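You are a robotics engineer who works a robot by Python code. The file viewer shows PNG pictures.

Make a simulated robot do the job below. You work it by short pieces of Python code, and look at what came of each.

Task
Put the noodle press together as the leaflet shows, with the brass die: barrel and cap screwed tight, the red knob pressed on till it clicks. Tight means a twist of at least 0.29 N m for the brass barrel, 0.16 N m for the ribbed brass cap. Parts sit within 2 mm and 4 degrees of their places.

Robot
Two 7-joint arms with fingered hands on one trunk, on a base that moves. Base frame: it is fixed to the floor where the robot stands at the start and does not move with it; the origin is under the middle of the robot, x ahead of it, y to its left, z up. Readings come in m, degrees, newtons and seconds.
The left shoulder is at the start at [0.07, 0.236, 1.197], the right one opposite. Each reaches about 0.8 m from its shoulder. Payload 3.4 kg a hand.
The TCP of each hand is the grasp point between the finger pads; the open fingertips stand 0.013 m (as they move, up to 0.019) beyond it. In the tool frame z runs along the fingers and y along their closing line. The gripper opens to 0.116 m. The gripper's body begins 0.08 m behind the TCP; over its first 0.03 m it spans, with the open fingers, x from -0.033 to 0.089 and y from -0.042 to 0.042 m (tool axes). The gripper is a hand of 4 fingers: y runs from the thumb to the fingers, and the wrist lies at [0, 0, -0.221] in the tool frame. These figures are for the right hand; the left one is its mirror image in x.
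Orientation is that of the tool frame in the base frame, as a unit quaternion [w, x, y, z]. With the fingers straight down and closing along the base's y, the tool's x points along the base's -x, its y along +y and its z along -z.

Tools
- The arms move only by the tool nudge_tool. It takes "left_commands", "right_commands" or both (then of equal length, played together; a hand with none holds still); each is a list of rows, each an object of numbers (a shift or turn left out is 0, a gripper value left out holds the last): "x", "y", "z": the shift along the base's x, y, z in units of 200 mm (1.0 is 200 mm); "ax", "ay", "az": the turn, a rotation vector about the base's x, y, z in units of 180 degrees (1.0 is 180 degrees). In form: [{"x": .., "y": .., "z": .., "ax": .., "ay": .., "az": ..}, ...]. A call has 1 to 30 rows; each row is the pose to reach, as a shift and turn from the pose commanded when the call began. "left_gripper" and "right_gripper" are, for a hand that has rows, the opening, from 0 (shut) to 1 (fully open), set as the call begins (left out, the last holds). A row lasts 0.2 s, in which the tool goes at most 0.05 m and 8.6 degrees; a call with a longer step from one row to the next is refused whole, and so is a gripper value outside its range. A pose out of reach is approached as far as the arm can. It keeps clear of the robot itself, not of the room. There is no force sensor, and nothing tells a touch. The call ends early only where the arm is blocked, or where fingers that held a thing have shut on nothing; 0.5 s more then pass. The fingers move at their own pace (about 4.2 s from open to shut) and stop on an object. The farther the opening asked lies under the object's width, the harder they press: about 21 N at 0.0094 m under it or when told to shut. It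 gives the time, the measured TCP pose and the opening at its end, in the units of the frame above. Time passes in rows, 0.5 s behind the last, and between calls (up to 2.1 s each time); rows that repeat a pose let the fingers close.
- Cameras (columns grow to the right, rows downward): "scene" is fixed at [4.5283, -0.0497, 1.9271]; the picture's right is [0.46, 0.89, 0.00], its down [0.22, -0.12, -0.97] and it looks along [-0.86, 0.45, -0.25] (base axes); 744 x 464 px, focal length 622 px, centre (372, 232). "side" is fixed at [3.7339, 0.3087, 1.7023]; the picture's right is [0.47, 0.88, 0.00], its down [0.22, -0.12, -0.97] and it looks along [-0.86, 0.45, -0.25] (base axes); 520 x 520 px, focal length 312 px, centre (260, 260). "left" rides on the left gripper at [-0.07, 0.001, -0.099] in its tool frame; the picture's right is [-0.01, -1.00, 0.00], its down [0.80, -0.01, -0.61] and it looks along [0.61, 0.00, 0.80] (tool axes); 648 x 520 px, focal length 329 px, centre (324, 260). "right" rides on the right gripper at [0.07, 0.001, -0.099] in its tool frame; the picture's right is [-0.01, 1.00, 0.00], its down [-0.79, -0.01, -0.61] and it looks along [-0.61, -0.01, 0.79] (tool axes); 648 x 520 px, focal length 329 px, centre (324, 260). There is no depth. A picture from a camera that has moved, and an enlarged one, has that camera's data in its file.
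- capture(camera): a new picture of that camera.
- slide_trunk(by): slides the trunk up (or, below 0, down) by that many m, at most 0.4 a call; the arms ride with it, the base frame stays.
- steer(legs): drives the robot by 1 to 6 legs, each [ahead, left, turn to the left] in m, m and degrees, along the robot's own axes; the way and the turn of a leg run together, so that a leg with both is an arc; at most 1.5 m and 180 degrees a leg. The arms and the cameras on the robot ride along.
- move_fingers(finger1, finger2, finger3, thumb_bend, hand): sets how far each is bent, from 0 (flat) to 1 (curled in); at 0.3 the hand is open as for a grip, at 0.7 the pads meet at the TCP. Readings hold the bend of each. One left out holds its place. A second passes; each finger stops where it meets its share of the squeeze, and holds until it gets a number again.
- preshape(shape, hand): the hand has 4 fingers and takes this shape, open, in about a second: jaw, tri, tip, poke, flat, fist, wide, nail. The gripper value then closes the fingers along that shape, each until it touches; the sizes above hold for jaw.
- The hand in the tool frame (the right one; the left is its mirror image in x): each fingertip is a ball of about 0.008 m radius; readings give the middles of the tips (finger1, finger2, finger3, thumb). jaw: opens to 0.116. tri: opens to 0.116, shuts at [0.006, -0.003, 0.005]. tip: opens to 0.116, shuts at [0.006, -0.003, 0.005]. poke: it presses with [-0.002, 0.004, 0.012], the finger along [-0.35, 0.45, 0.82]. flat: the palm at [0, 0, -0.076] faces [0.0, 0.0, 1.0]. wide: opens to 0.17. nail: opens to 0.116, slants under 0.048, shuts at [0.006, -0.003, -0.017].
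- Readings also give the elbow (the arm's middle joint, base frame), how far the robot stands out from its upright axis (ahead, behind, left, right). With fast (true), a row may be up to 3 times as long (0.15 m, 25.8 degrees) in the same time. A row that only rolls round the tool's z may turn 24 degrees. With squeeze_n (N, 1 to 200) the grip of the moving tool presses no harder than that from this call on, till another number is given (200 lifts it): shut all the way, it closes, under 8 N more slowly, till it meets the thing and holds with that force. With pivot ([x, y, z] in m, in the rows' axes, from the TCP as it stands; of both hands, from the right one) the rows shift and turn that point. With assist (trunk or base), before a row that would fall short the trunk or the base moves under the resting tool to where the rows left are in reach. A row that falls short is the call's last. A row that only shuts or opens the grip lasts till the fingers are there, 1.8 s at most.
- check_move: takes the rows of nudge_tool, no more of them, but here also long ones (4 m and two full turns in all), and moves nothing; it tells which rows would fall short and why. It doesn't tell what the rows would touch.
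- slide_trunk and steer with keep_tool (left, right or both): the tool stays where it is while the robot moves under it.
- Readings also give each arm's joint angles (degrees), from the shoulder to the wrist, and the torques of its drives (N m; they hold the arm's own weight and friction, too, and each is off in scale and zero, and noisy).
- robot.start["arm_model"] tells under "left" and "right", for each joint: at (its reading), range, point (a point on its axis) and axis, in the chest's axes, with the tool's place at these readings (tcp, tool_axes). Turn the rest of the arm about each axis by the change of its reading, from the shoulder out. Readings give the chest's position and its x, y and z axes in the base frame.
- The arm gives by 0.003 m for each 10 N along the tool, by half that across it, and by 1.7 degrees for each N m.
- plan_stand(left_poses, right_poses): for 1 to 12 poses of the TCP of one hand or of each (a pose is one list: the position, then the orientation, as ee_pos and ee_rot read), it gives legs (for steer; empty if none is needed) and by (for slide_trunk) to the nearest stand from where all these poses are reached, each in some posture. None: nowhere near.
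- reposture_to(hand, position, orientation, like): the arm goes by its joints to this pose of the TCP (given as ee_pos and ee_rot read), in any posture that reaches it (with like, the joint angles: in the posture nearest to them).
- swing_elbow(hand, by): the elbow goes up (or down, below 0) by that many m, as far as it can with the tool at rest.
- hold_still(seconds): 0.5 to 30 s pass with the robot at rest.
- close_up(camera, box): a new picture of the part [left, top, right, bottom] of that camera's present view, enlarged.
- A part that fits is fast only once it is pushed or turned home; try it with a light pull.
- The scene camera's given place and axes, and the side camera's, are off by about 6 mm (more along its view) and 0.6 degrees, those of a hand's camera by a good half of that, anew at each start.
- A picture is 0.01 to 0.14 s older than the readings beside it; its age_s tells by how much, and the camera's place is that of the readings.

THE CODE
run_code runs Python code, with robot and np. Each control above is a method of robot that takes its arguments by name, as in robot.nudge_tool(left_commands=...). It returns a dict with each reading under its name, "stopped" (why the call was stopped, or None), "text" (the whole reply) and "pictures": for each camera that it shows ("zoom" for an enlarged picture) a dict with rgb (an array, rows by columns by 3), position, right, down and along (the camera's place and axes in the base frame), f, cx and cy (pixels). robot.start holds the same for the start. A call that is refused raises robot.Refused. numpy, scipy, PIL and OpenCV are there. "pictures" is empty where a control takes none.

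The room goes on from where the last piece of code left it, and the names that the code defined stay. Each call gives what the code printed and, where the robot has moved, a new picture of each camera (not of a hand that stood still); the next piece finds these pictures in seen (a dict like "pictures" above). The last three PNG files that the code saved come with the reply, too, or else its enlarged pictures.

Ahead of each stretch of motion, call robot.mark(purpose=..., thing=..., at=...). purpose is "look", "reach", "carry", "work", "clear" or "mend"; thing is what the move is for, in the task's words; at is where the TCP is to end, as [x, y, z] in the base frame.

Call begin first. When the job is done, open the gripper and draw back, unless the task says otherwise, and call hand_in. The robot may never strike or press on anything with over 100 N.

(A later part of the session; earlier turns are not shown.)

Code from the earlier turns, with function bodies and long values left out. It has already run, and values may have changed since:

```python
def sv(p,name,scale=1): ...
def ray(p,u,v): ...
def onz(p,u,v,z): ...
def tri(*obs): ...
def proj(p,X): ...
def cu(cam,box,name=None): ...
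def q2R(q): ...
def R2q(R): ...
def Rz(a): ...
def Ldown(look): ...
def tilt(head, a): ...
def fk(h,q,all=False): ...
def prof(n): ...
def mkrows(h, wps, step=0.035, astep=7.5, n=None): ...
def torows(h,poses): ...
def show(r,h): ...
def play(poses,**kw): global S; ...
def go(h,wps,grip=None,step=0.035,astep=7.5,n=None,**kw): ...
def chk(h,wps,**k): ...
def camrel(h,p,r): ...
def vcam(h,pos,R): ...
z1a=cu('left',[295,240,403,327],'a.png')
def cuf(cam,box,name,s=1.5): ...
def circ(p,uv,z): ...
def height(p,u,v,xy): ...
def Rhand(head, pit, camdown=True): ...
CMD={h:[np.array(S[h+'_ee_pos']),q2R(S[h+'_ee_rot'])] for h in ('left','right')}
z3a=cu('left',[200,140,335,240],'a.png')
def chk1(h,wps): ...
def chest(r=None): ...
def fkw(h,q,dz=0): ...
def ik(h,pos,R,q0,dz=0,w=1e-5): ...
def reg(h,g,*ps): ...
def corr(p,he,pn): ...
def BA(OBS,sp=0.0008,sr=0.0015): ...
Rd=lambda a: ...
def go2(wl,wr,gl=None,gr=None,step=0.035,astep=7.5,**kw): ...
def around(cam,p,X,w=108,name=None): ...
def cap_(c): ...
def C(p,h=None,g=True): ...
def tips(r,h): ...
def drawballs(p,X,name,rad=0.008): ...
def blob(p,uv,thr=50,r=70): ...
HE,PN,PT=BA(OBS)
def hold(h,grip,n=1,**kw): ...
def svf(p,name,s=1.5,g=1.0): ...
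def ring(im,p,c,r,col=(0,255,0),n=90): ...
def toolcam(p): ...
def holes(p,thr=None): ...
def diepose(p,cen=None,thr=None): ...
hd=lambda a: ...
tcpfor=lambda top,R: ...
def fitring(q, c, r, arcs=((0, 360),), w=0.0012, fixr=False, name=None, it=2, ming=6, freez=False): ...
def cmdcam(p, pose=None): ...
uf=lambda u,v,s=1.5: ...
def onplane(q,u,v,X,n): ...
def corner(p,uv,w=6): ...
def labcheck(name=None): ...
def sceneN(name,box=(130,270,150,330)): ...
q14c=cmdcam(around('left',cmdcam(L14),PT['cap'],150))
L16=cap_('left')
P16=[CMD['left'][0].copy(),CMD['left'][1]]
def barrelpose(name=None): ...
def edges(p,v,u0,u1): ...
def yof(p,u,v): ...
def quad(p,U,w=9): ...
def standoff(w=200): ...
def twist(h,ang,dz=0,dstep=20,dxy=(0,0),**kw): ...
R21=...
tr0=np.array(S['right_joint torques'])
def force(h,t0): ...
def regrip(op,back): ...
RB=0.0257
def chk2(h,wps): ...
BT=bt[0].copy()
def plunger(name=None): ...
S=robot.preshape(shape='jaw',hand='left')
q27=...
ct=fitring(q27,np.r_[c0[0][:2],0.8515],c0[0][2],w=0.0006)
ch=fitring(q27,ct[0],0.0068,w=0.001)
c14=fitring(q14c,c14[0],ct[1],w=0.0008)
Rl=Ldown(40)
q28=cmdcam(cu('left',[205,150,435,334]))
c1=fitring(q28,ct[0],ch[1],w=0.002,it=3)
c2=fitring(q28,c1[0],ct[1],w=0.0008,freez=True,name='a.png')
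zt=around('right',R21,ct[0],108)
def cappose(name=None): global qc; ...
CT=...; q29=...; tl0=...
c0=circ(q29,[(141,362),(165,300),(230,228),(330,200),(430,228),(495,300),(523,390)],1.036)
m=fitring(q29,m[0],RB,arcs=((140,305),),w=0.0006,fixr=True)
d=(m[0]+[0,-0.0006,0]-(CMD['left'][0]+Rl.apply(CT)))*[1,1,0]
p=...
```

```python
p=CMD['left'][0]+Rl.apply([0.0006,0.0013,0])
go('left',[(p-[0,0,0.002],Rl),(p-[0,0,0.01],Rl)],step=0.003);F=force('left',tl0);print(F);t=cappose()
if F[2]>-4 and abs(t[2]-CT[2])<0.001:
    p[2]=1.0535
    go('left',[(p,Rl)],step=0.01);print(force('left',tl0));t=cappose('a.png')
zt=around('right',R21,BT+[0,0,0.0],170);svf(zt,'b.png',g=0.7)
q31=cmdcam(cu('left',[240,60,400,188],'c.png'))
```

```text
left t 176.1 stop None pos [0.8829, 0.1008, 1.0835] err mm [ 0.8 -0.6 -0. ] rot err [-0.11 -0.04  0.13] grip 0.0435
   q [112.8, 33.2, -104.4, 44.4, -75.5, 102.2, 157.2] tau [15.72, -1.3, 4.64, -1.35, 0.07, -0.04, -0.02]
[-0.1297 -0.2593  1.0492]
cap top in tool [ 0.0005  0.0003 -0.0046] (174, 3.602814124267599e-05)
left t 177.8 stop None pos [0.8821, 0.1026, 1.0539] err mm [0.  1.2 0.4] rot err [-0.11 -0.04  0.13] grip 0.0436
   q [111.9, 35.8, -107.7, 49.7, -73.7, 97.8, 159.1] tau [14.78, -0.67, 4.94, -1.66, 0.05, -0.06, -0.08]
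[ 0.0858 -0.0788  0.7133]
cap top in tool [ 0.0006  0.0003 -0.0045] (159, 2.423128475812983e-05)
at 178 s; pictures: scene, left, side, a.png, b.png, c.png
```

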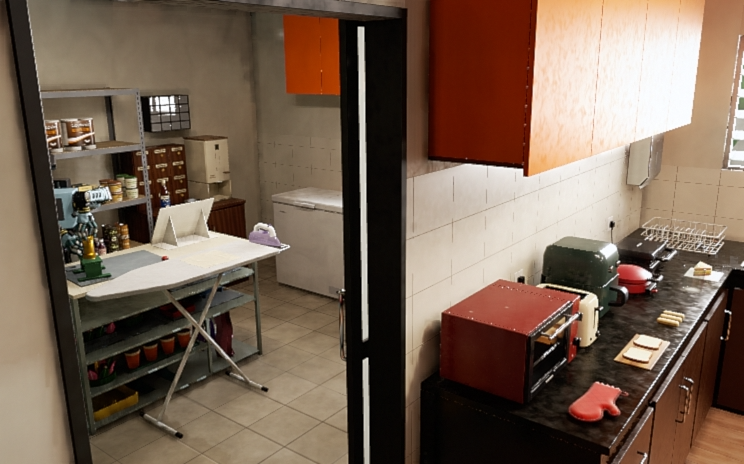

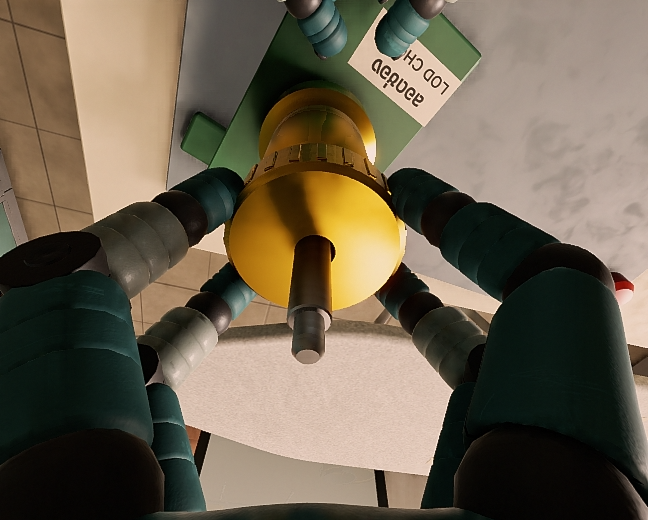

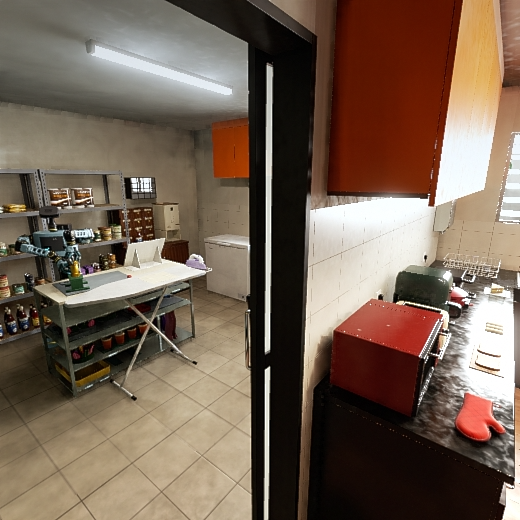

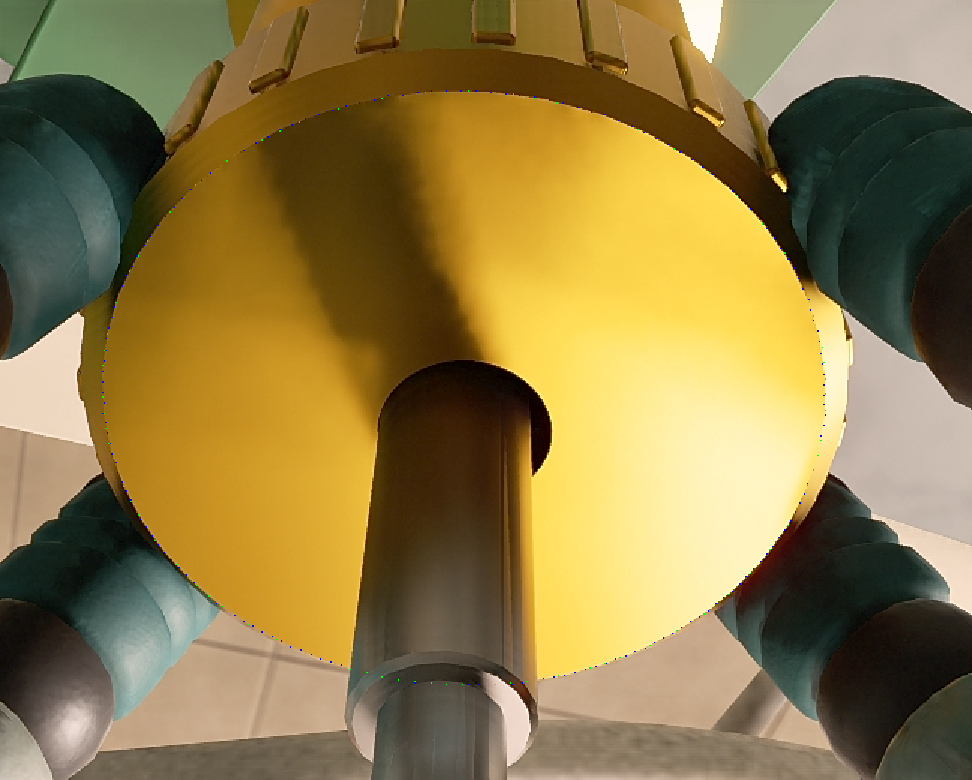

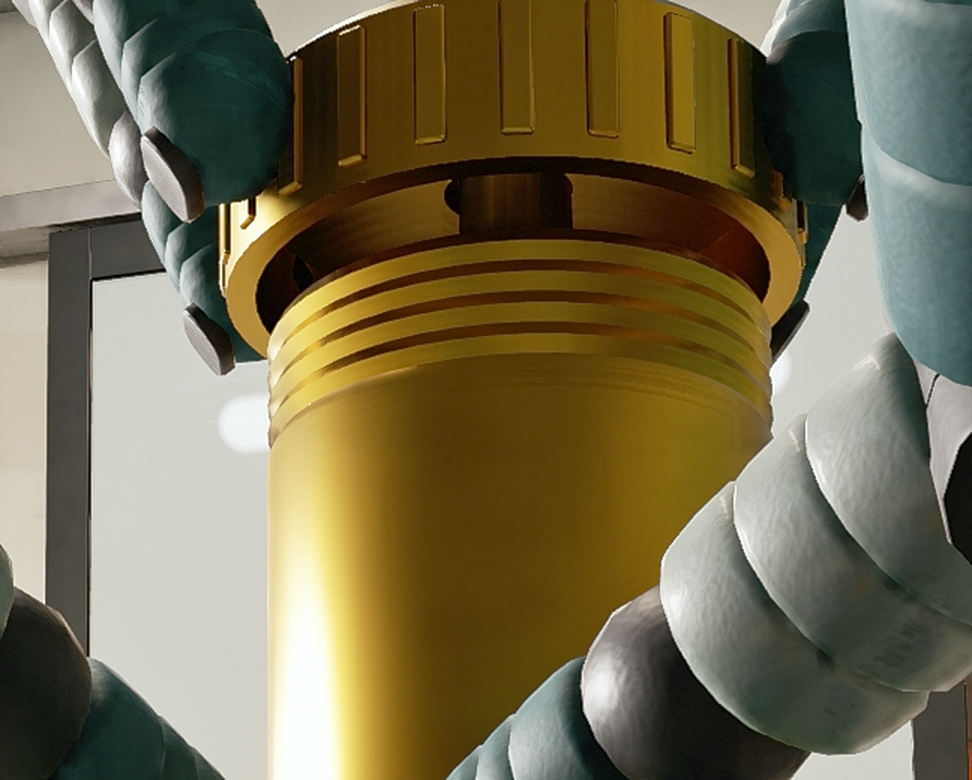

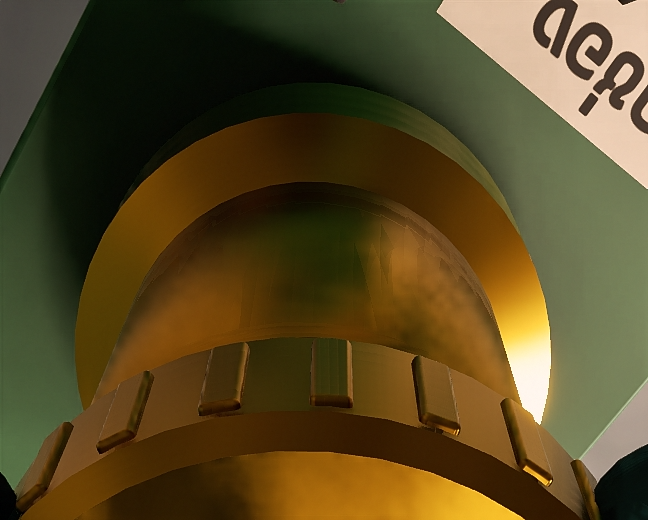

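```python
zc=BT[2]+0.0005-0.1005+0.024
c0=circ(q31,[(77,345),(100,240),(180,152),(315,113),(440,150),(520,240),(551,350)],zc)
c=fitring(q31,np.r_[c0[0][:2],zc],c0[0][2],arcs=((125,315),),w=0.0006,ming=2);print(c)
c=fitring(q31,c[0],0.03328,arcs=((125,315),),w=0.0006,ming=2,freez=True);print(c)
dt=Rl.inv().apply(c[0]-CMD['left'][0])-CT;print(dt)
d=Rl.apply([np.clip(dt[0],-0.0012,0.0012),0.0008,0])
tl0=np.array(S['left_joint torques']);p=CMD['left'][0]+d
go('left',[(p-[0,0,0.002],Rl),(p-[0,0,0.008],Rl)],step=0.003);F=force('left',tl0);print(F)
for dz in (0.0105,0.013):
    if F[2]<-3: break
    go('left',[(p-[0,0,dz],Rl)],step=0.003);F=force('left',tl0);print(F)
t=cappose()
zt=around('right',R21,BT+[0,0,0.0],170);svf(zt,'b.png',g=0.7)
```

```text
(array([0.8836, 0.1017, 0.9595]), np.float64(0.033389244838394325), 95, 2.4070443683951726e-05)
(array([0.8835, 0.1016, 0.9601]), 0.03328, 95, 2.3574491299915845e-05)
[0.0006 0.0004 0.0979]
left t 179.0 stop None pos [0.8822, 0.1022, 1.0447] err mm [-0.9  1.  -0.8] rot err [-0.11 -0.04  0.13] grip 0.0436
   q [111.1, 36.1, -107.8, 50.3, -73.8, 96.8, 159.4] tau [14.72, -2.44, 5.48, -1.0, 0.82, 0.15, -0.07]
[-2.4654 -2.518   0.4096]
left t 179.9 stop None pos [0.8819, 0.1021, 1.0445] err mm [-1.2  0.9  1.5] rot err [-0.18 -0.19  0.13] grip 0.0439
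   q [111.1, 36.1, -107.7, 50.3, -73.9, 96.7, 159.4] tau [11.97, -2.11, 4.16, -0.51, 0.85, 0.33, -0.05]
[-3.2191 -2.2441 -4.7886]
cap top in tool [ 0.0009  0.0003 -0.0047] (153, 2.7737890738205317e-05)
at 180 s; pictures: scene, left, side, b.png
```

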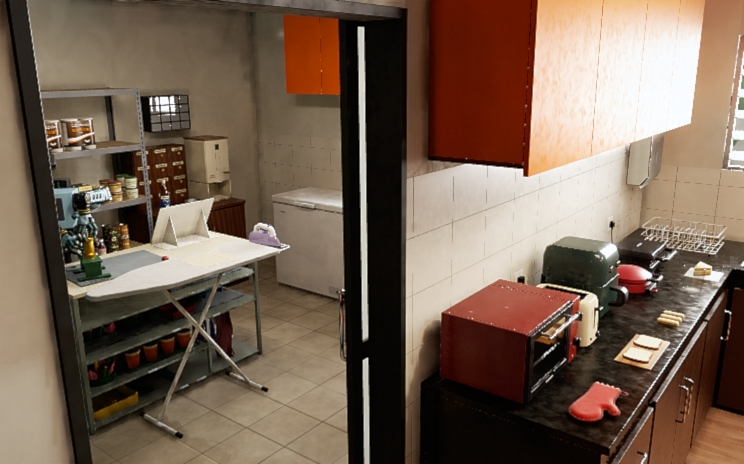

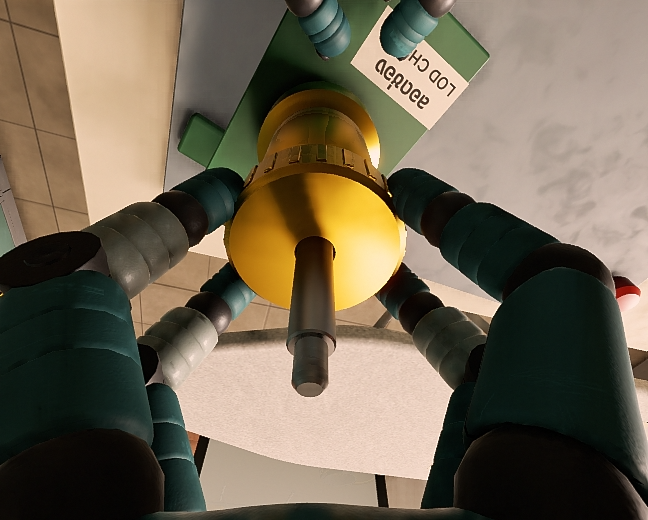

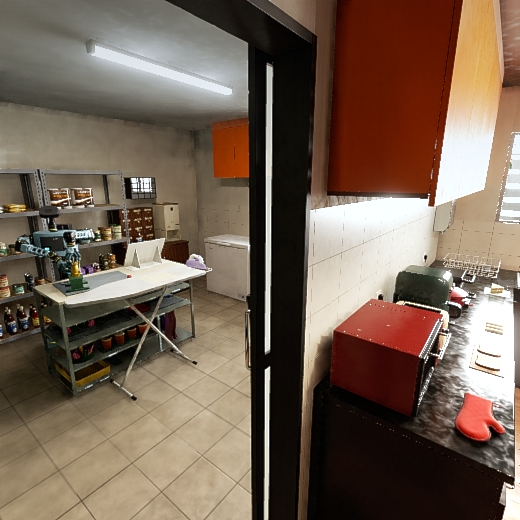

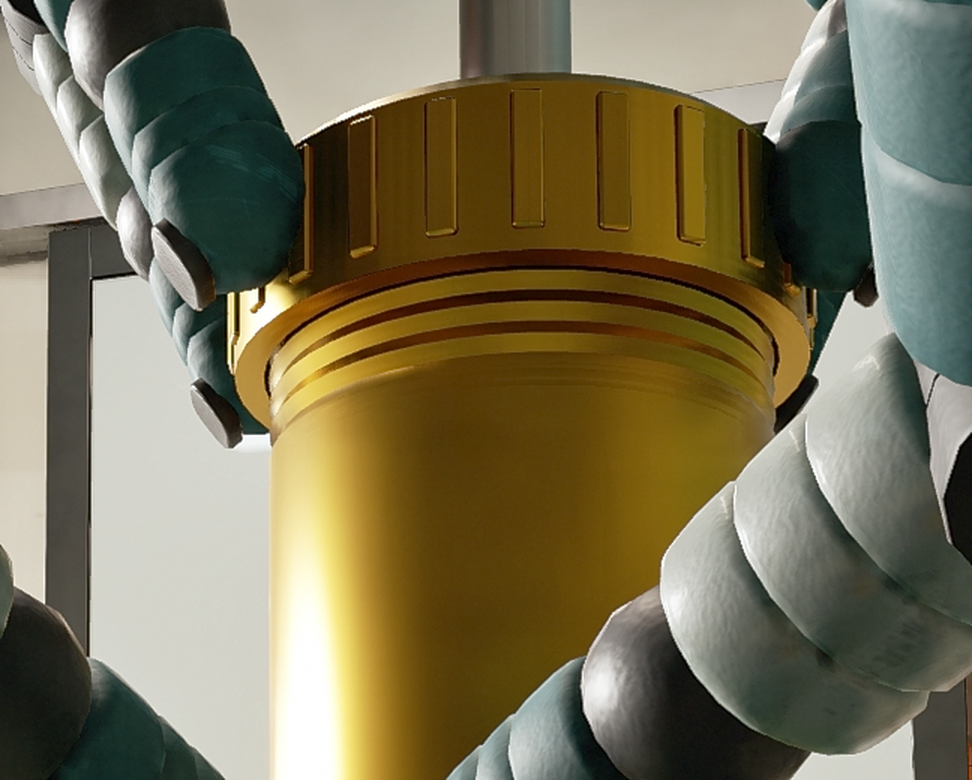

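```python
robot.mark(purpose='work',thing='ribbed brass cap',at=(CMD['left'][0]-[0,0,0.003]).tolist())
tot=0
for i,a in enumerate((240,80)):
    twist('left',-a,-0.003*a/360,dstep=20,squeeze_n=12);tot+=a
    if S['left_joint torques'][6]<-0.22 or S['stopped']: break
print(tot,force('left',tl0),force('right',tr0));t=cappose()
zt=around('right',R21,BT+[0,0,0.0],170);svf(zt,'b.png',g=0.7)
```

```text
left t 183.5 stop None pos [0.8818, 0.1007, 1.0425] err mm [-1.3 -0.5  1.5] rot err [-0.34  0.06  0.19] grip 0.0437
   q [106.1, 36.9, -97.2, 50.0, -81.5, 100.0, -79.9] tau [12.21, 0.09, 3.47, -1.6, -0.59, -0.65, -0.13]
left t 185.4 stop None pos [0.8817, 0.1014, 1.0431] err mm [-1.4  0.2  2.8] rot err [-0.07  0.09 -0.14] grip 0.0437
   q [105.5, 37.0, -96.2, 50.2, -82.4, 100.3, -160.1] tau [11.04, -1.82, 3.85, -0.35, 0.42, -0.22, -0.11]
320 [-0.3855 -2.2319 -7.1664] [-1.6285 -0.0979 -9.0814]
cap top in tool [ 0.0007 -0.0002 -0.0048] (149, 3.111443738505054e-05)
at 185 s; pictures: scene, left, side, b.png
```

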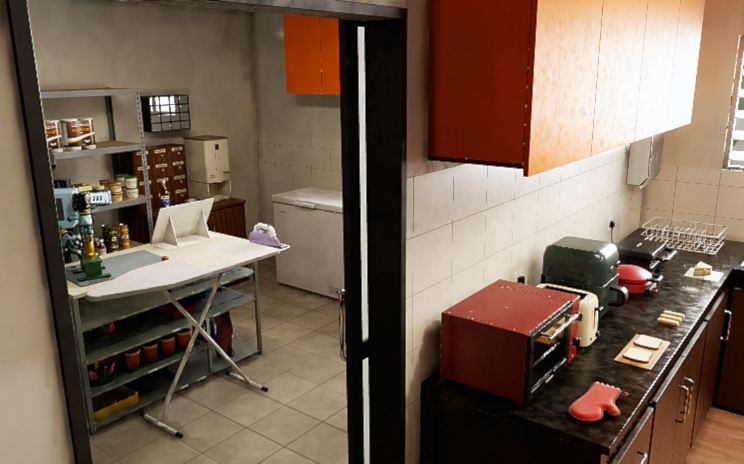

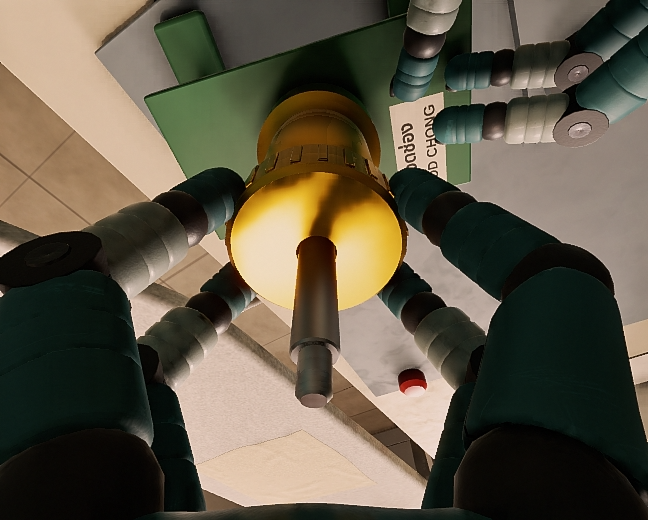

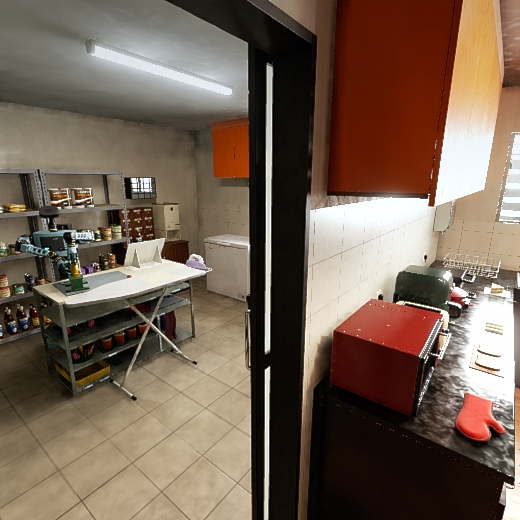

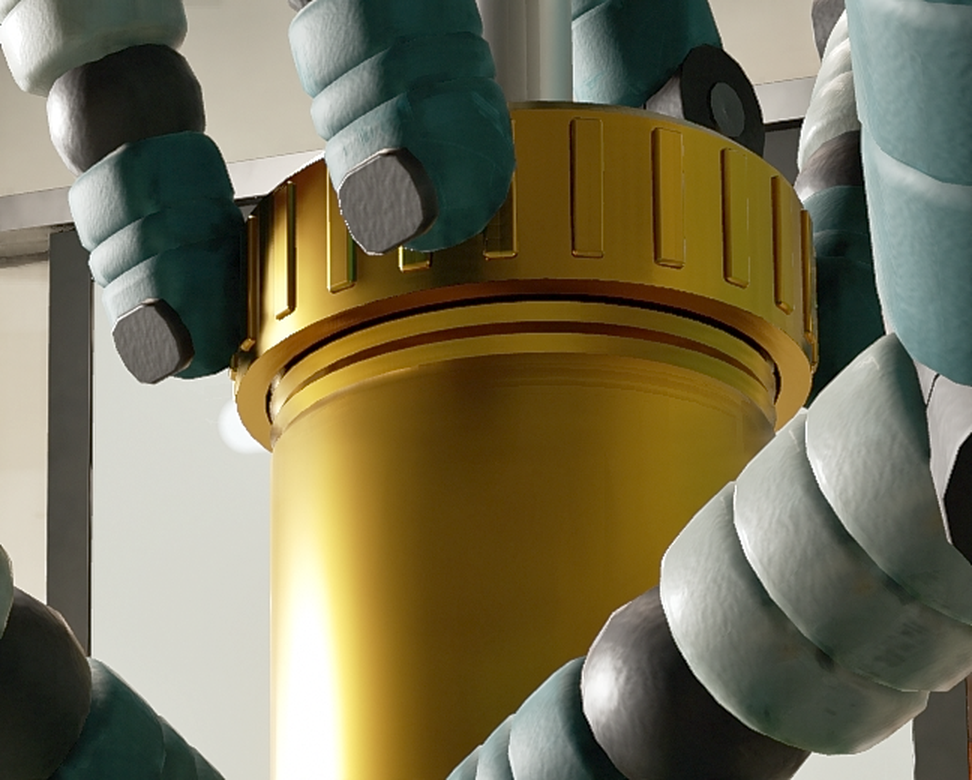

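```python
def regrip(op,back,dz=0):
    hold('left',op/0.116)
    twist('left',back,dz,dstep=23.5)
    hold('left',0)
regrip(0.057,322,0.002);print(S['left_fingertips'])
for i,a in enumerate((110,106,106)):
    twist('left',-a,-0.003*a/360,dstep=20);tot+=a
    if S['left_joint torques'][6]<-0.22 or S['stopped']: break
print(tot,force('left',tl0),force('right',tr0))
zt=around('right',R21,BT+[0,0,0.0],170);svf(zt,'b.png',g=0.7)
```

```text
left t 186.4 stop None pos [0.8824, 0.1016, 1.04] err mm [-0.7  0.4 -0.3] rot err [-0.24  0.1  -0.23] grip 0.0572
   q [105.4, 37.2, -96.2, 50.7, -82.4, 100.0, -159.9] tau [14.74, -0.01, 4.69, -0.58, 0.05, -0.03, -0.06]
left t 190.4 stop None pos [0.8835, 0.1024, 1.0414] err mm [ 0.4  1.2 -0.9] rot err [-0.15  0.07  0.09] grip 0.0569
   q [110.1, 36.1, -106.4, 50.0, -74.9, 97.1, 161.3] tau [13.79, -0.49, 4.76, -1.71, 0.13, -0.02, -0.03]
left t 191.6 stop None pos [0.8837, 0.1023, 1.0416] err mm [ 0.6  1.1 -0.7] rot err [-0.15  0.07  0.09] grip 0.0456
   q [110.1, 36.1, -106.4, 49.9, -74.9, 97.0, 161.2] tau [14.61, -0.95, 4.82, -1.44, 0.22, 0.0, -0.09]
[[-0.0182, 0.03, 0.0045], [0.0189, 0.0289, 0.0031], [0.0195, -0.0304, 0.0038], [-0.0194, -0.0315, 0.0039]]
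left t 193.8 stop None pos [0.8823, 0.1009, 1.0411] err mm [-0.8 -0.3 -0.3] rot err [-0.16  0.38 -0.24] grip 0.0453
   q [108.3, 36.2, -102.7, 49.6, -77.4, 98.3, 51.2] tau [14.04, 1.09, 3.6, -2.73, -1.1, 0.23, -0.12]
left t 195.9 stop None pos [0.8805, 0.1005, 1.0393] err mm [-2.6 -0.7 -1.2] rot err [ 0.1   0.23 -0.5 ] grip 0.0453
   q [105.9, 36.9, -97.3, 50.4, -81.7, 100.0, -54.3] tau [14.25, 0.37, 4.54, -1.15, -0.42, -0.58, -0.13]
left t 198.2 stop None pos [0.8836, 0.1024, 1.0409] err mm [0.5 1.2 1.2] rot err [-0.1  -0.24  0.02] grip 0.0453
   q [104.9, 37.2, -95.5, 50.7, -83.2, 100.1, -159.7] tau [14.02, -1.69, 4.89, -0.8, 0.18, -0.46, -0.12]
642 [ 1.1009 -1.792  -2.0134] [  0.5456   1.3578 -10.1907]
at 198 s; pictures: scene, side, b.png
```

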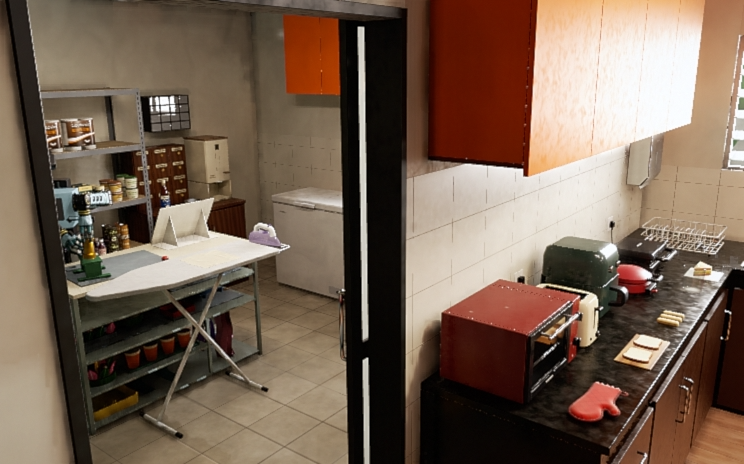

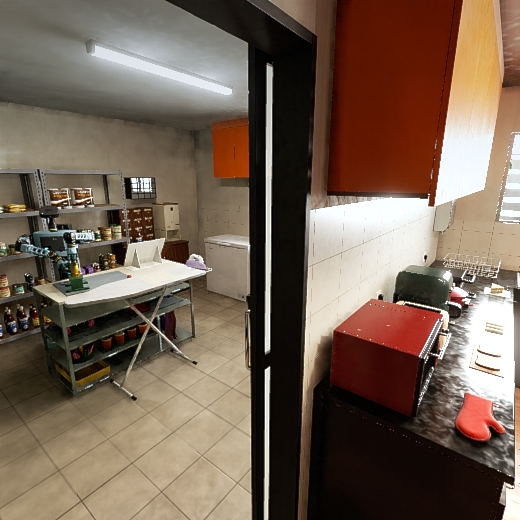

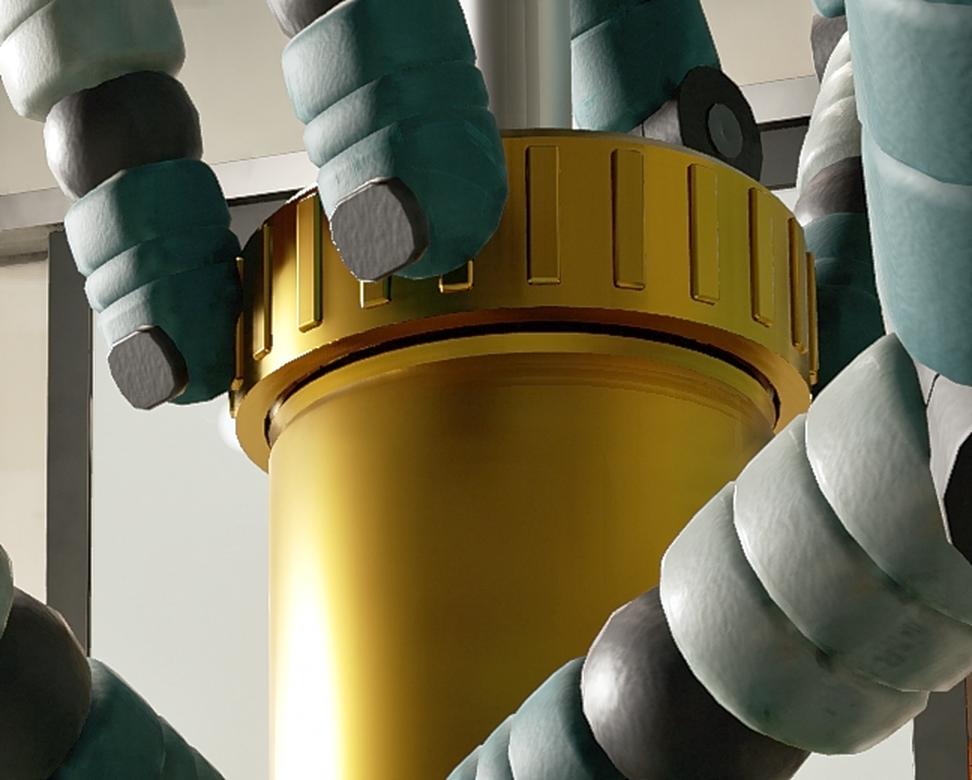

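```python
robot.mark(purpose='work',thing='ribbed brass cap',at=(CMD['left'][0]-[0,0,0.002]).tolist())
hold('left',0.057/0.116,squeeze_n=9);twist('left',322,0,dstep=23.5);hold('left',0)
for i,a in enumerate((46,)*7):
    twist('left',-a,-0.003*a/360,dstep=16);tot+=a
    if S['left_joint torques'][6]<-0.22 or S['stopped']: break
print(tot,force('left',tl0),force('right',tr0))
zt=around('right',R21,BT+[0,0,0.0],170);svf(zt,'b.png',g=0.7)
```

```text
left t 199.3 stop None pos [0.8822, 0.1003, 1.0377] err mm [-0.9 -0.9 -2. ] rot err [-0.09 -0.07  0.02] grip 0.0557
   q [104.9, 37.3, -95.5, 50.9, -83.2, 100.0, -159.6] tau [14.65, -0.03, 4.67, -0.67, 0.07, -0.01, -0.06]
left t 203.3 stop None pos [0.8841, 0.1014, 1.0397] err mm [1.  0.2 0. ] rot err [-0.04  0.11 -0.16] grip 0.0565
   q [110.1, 36.1, -106.6, 50.0, -74.8, 96.9, 161.1] tau [14.62, -0.38, 4.52, -1.5, -0.01, -0.07, -0.02]
left t 204.3 stop None pos [0.8839, 0.1015, 1.0392] err mm [ 0.8  0.3 -0.5] rot err [-0.04  0.11 -0.31] grip 0.0465
   q [110.1, 36.2, -106.6, 50.3, -74.8, 96.9, 161.2] tau [14.19, -0.47, 4.66, -1.25, 0.08, -0.01, -0.06]
left t 205.5 stop None pos [0.8832, 0.1006, 1.0397] err mm [ 0.1 -0.6  0.4] rot err [-0.11  0.12 -0.01] grip 0.0465
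   q [108.7, 36.5, -103.7, 50.2, -76.9, 97.7, 115.6] tau [13.6, -0.2, 4.28, -1.16, 0.03, 0.32, -0.13]
left t 206.7 stop None pos [0.8831, 0.1002, 1.0393] err mm [ 0.  -1.   0.4] rot err [-0.06  0.15 -0.05] grip 0.0466
   q [108.5, 36.4, -103.6, 50.1, -76.9, 97.7, 69.4] tau [13.73, 1.07, 3.96, -1.94, -0.64, 0.27, -0.12]
left t 207.9 stop None pos [0.8828, 0.1011, 1.0378] err mm [-0.3 -0.1 -0.7] rot err [-0.07  0.25 -0.  ] grip 0.0466
   q [107.3, 36.8, -100.9, 50.4, -78.9, 98.6, 23.8] tau [14.77, 0.08, 4.48, -2.16, -0.7, 0.1, -0.1]
left t 209.1 stop None pos [0.8824, 0.1014, 1.0374] err mm [-0.7  0.2 -0.7] rot err [ 0.1   0.4  -0.19] grip 0.0465
   q [106.2, 36.7, -98.6, 50.2, -80.7, 99.4, -22.2] tau [15.34, -0.22, 4.93, -2.07, -0.81, -0.56, -0.11]
left t 210.3 stop None pos [0.8824, 0.1007, 1.0381] err mm [-0.7 -0.5  0.4] rot err [ 0.02  0.34 -0.02] grip 0.0465
   q [105.2, 37.0, -96.5, 50.2, -82.2, 100.0, -68.0] tau [13.97, -0.34, 4.44, -1.59, -0.52, -0.45, -0.12]
left t 211.5 stop None pos [0.8823, 0.1021, 1.0369] err mm [-0.8  0.9 -0.4] rot err [0.05 0.36 0.77] grip 0.0448
   q [105.9, 36.9, -97.9, 50.3, -81.2, 99.5, -113.2] tau [14.26, -0.93, 4.95, -0.07, 0.23, -0.25, -0.59]
918 [-0.0137 -1.7263 -1.9327] [-0.4545  0.3501 -9.5442]
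at 212 s; pictures: scene, left, side, b.png
```

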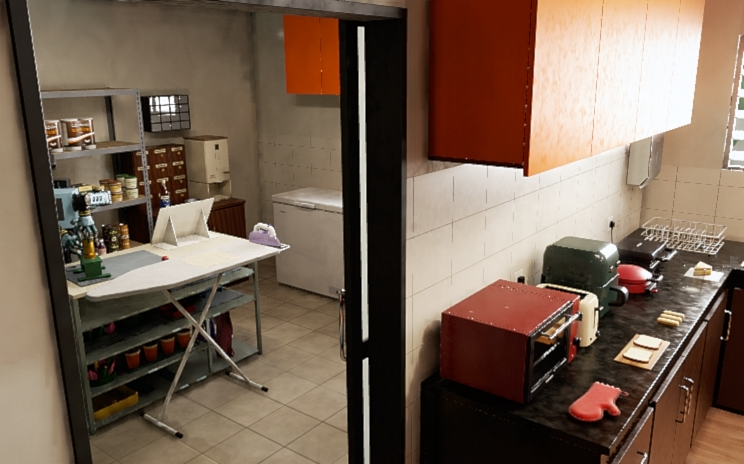

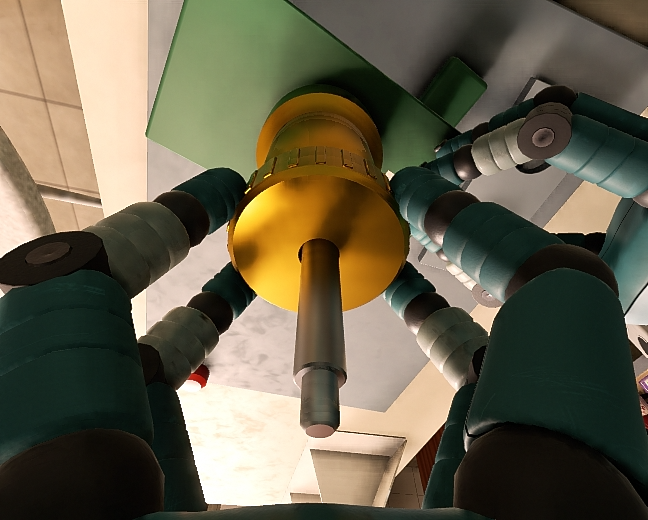

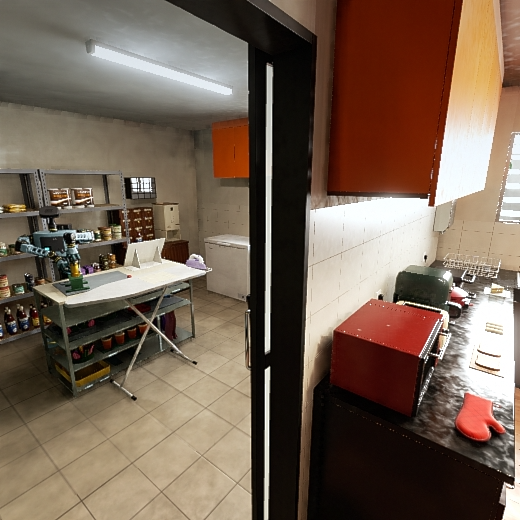

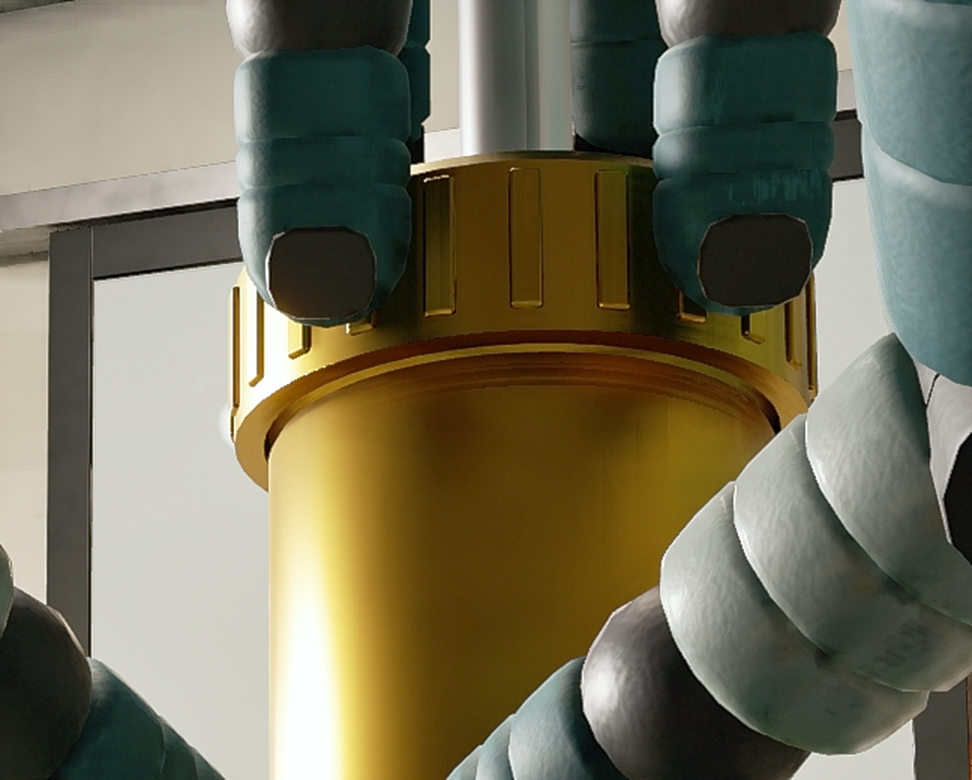

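```python
robot.mark(purpose='clear',thing='ribbed brass cap',at=[0.883,0.101,1.125])
hold('left',0.058/0.116)
pr=CMD['right'][0].copy();watch=(np.array([0.72,-0.04,1.085]),Rhand(42,32))
go2([([0.883,0.1012,1.125],None)],[(pr+[-0.004,-0.004,0.025],None),(pr+[-0.04,-0.042,0.055],None)],gr=1.0,step=0.025)
Lq=cmdcam(cap_('left'));q32=cmdcam(around('left',Lq,BT+[0,0,0.03],190,'a.png'))
KN=PT['knob'].copy();Rk=tilt(37,4.5)*Ldown(127)
robot.mark(purpose='reach',thing='red knob',at=[KN[0],KN[1],0.849])
W=[([0.875,0.17,1.12],None),([0.82,0.44,0.96],Rk),([KN[0],KN[1],0.895],Rk)]
if chk2('left',mkrows('left',W)+[([KN[0],KN[1],0.848],Rk)]):
    go2(W,[watch],gl=0.046/0.116)
    Lq=cmdcam(cap_('left'));q33=cmdcam(around('left',Lq,KN-[0,0,0.01],170,'b.png'))
    R34=cap_('right');z34=around('right',R34,BT+[0,0,0.045],120);svf(z34,'c.png',g=0.7)
```

```text
left t 212.5 stop None pos [0.8823, 0.1016, 1.0369] err mm [-0.8  0.4 -0.4] rot err [-0.15  0.21 -0.  ] grip 0.0576
   q [105.9, 36.9, -97.9, 50.4, -81.2, 99.5, -113.9] tau [14.49, -0.04, 4.64, -0.76, 0.05, -0.03, -0.09]
left t 215.0 stop None pos [0.8834, 0.1012, 1.1245] err mm [ 0.4  0.  -0.5] rot err [0.16 0.31 0.1 ] grip 0.0576
   q [112.9, 26.9, -96.4, 32.2, -82.4, 109.5, -121.8] tau [15.13, -0.38, 3.33, -0.57, 0.1, 0.01, -0.03]
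right t 215.0 stop None pos [0.777, 0.0295, 1.0096] err mm [-1.8 -0.2  1.1] rot err [-0.14  0.13  0.21] grip 0.1155
   q [99.0, 0.9, -102.4, 85.0, -124.3, 31.1, 144.0] tau [12.91, 1.02, 6.72, -1.4, -0.38, -0.37, 0.04]
every row is in reach
left t 219.8 stop None pos [0.8128, 0.511, 0.8948] err mm [ 0.4  0.9 -0.2] rot err [-0.04 -0.04 -0.03] grip 0.0459
   q [93.4, 73.7, -104.5, 37.9, -81.8, 79.5, -162.5] tau [7.84, -0.3, 3.72, -1.29, -0.02, -0.1, -0.04]
right t 219.8 stop None pos [0.7184, -0.0393, 1.086] err mm [-1.6  0.7  1. ] rot err [-0.13  0.21 -0.1 ] grip 0.1155
   q [110.0, 20.6, -99.0, 107.4, -112.8, 34.5, 139.0] tau [12.06, 1.24, 6.6, -2.03, -0.36, -0.42, 0.03]
at 220 s; pictures: scene, right, left, side, a.png, b.png, c.png
```

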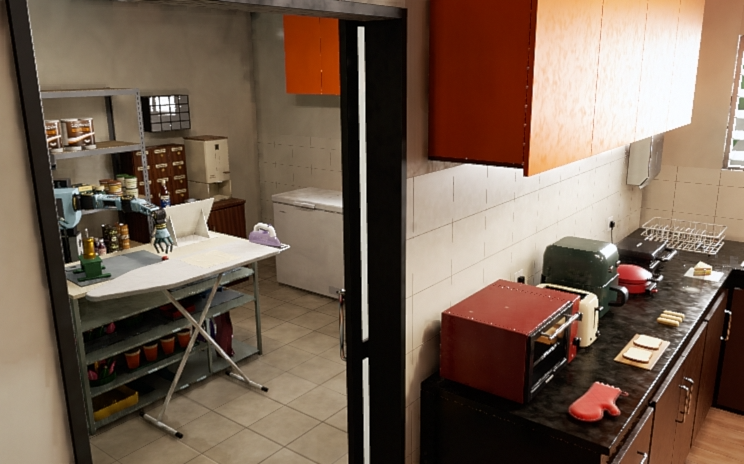

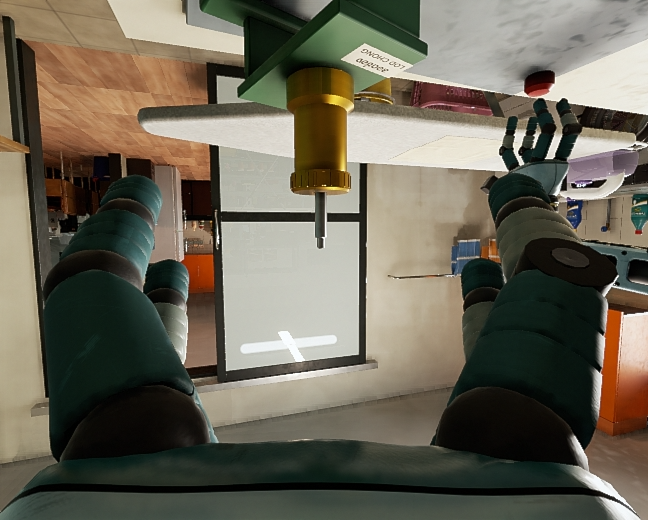

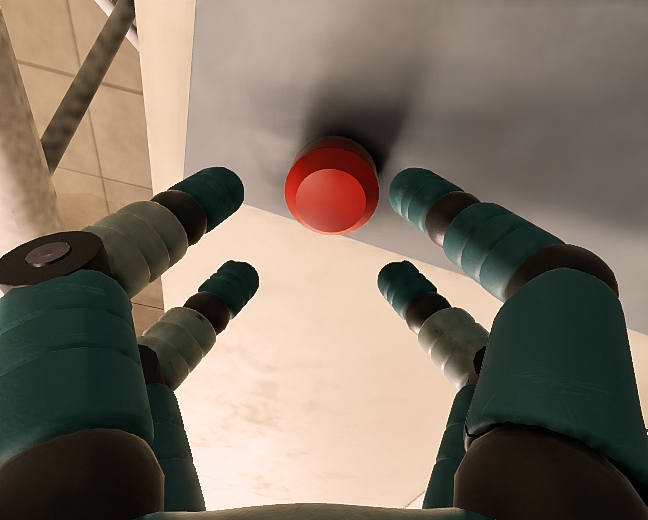

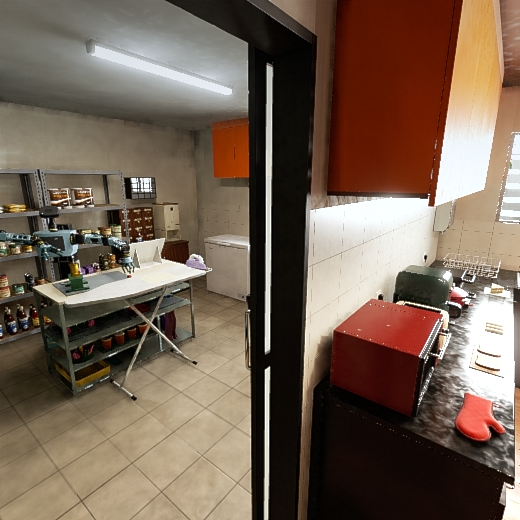

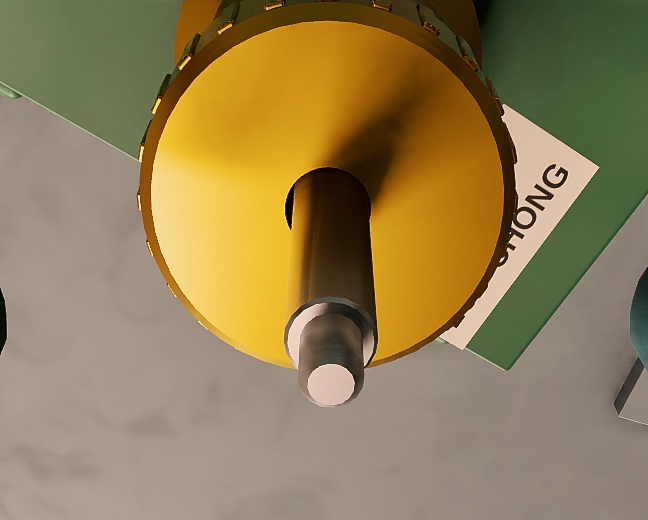

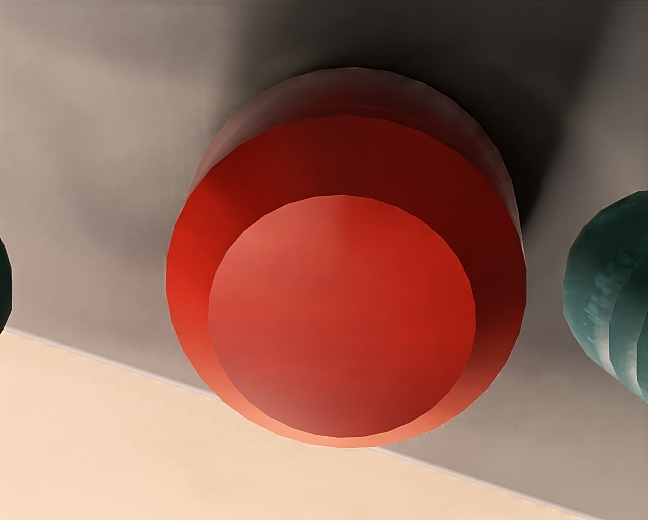

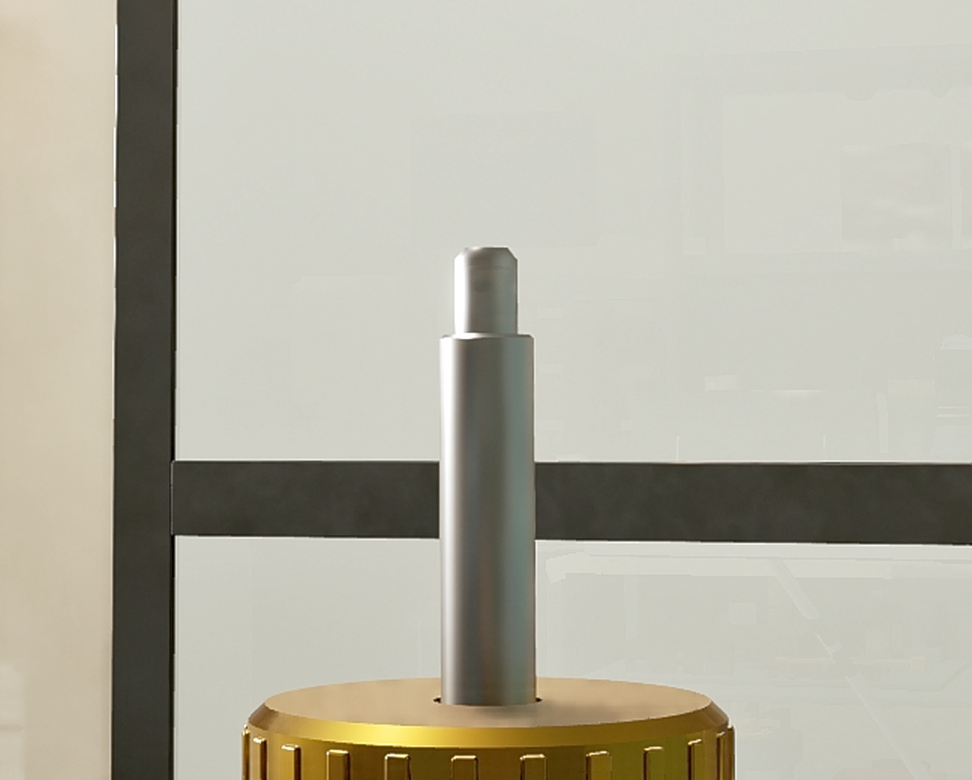

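```python
c0=circ(q33,[(208,315),(250,228),(343,195),(435,230),(476,320),(435,405),(342,437),(245,398)],0.859)
kt=fitring(q33,np.r_[c0[0][:2],0.859],c0[0][2],w=0.0005,ming=2);print(kt)
print(tri((q33,*proj(q33,kt[0])),(C(z3a),560.5,314.5),(C(z1a),534.5,222.5)))
c1=circ(q33,[(166,280),(215,163),(350,115),(470,160),(526,285),(480,395),(345,447),(220,400)],0.852);print(c1,circ(q33,[(215,140),(270,90),(355,67),(440,93),(497,155)],0.8325))
# rod tip against the cap
c0=circ(q32,[(151,195),(210,65),(330,21),(450,72),(504,197),(450,320),(200,313)],1.0418)
m=fitring(q32,np.r_[c0[0][:2],1.0418],c0[0][2],w=0.0005);m=fitring(q32,m[0],ct[1],w=0.0006,freez=True);print(m)
TIP=onz(q32,331,384,m[0][2]+0.058);print(TIP,TIP-m[0]);CAPC=m[0].copy()
p=np.r_[kt[0][:2],0.8435]-Rk.apply([0.0006,0,0.0042]);print(p)
go('left',[(p+[0,0,0.03],Rk),(p,Rk)],step=0.014)
def knobpose(name=None,w=0.0015):
    global qk
    qk=cmdcam(cu('left',[240,190,395,314]));c=CMD['left'][0]+CMD['left'][1].apply(KT)
    f=fitring(qk,c,kt[1],w=w,freez=True,name=name,it=3,ming=1.5);t=CMD['left'][1].inv().apply(f[0]-CMD['left'][0]);print('knob top in tool',t,f[2:]);return t
KT=Rk.inv().apply(kt[0]-p);print(KT);t=knobpose('a.png',0.002)
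zt=around('right',R34,KN-[0,0,0.01],108);svf(zt,'b.png',g=0.7)
```

```text
(array([0.8084, 0.5108, 0.859 ]), np.float64(0.01520680138347661), 180, 2.000770005293733e-05)
(array([0.8095, 0.509 , 0.8616]), [0.0007117235258377616, 0.0010543267091914358, 0.0005518034833080482])
(array([0.8085, 0.5107, 0.0213]), np.float64(0.00020240456571744836)) (array([0.8083, 0.5111, 0.0209]), np.float64(0.00013488309511446028))
(array([0.881 , 0.1024, 1.0425]), np.float64(0.028070842140849237), 163, 2.2381085973830622e-05)
[0.8808 0.1015 1.1005] [-0.0002 -0.0009  0.058 ]
[0.8085 0.5101 0.8477]
left t 221.2 stop None pos [0.8075, 0.508, 0.8484] err mm [-1.  -2.1  0.7] rot err [-0.04 -0.04 -0.03] grip 0.0459
   q [85.4, 73.5, -104.6, 38.2, -77.0, 73.0, -162.7] tau [7.16, 1.38, 3.61, -1.81, 0.16, -0.14, -0.09]
[ 0.0006  0.0012 -0.0113]
knob top in tool [ 0.0006  0.0029 -0.0109] (180, 2.299397239475219e-05)
at 221 s; pictures: scene, left, side, a.png, b.png
```

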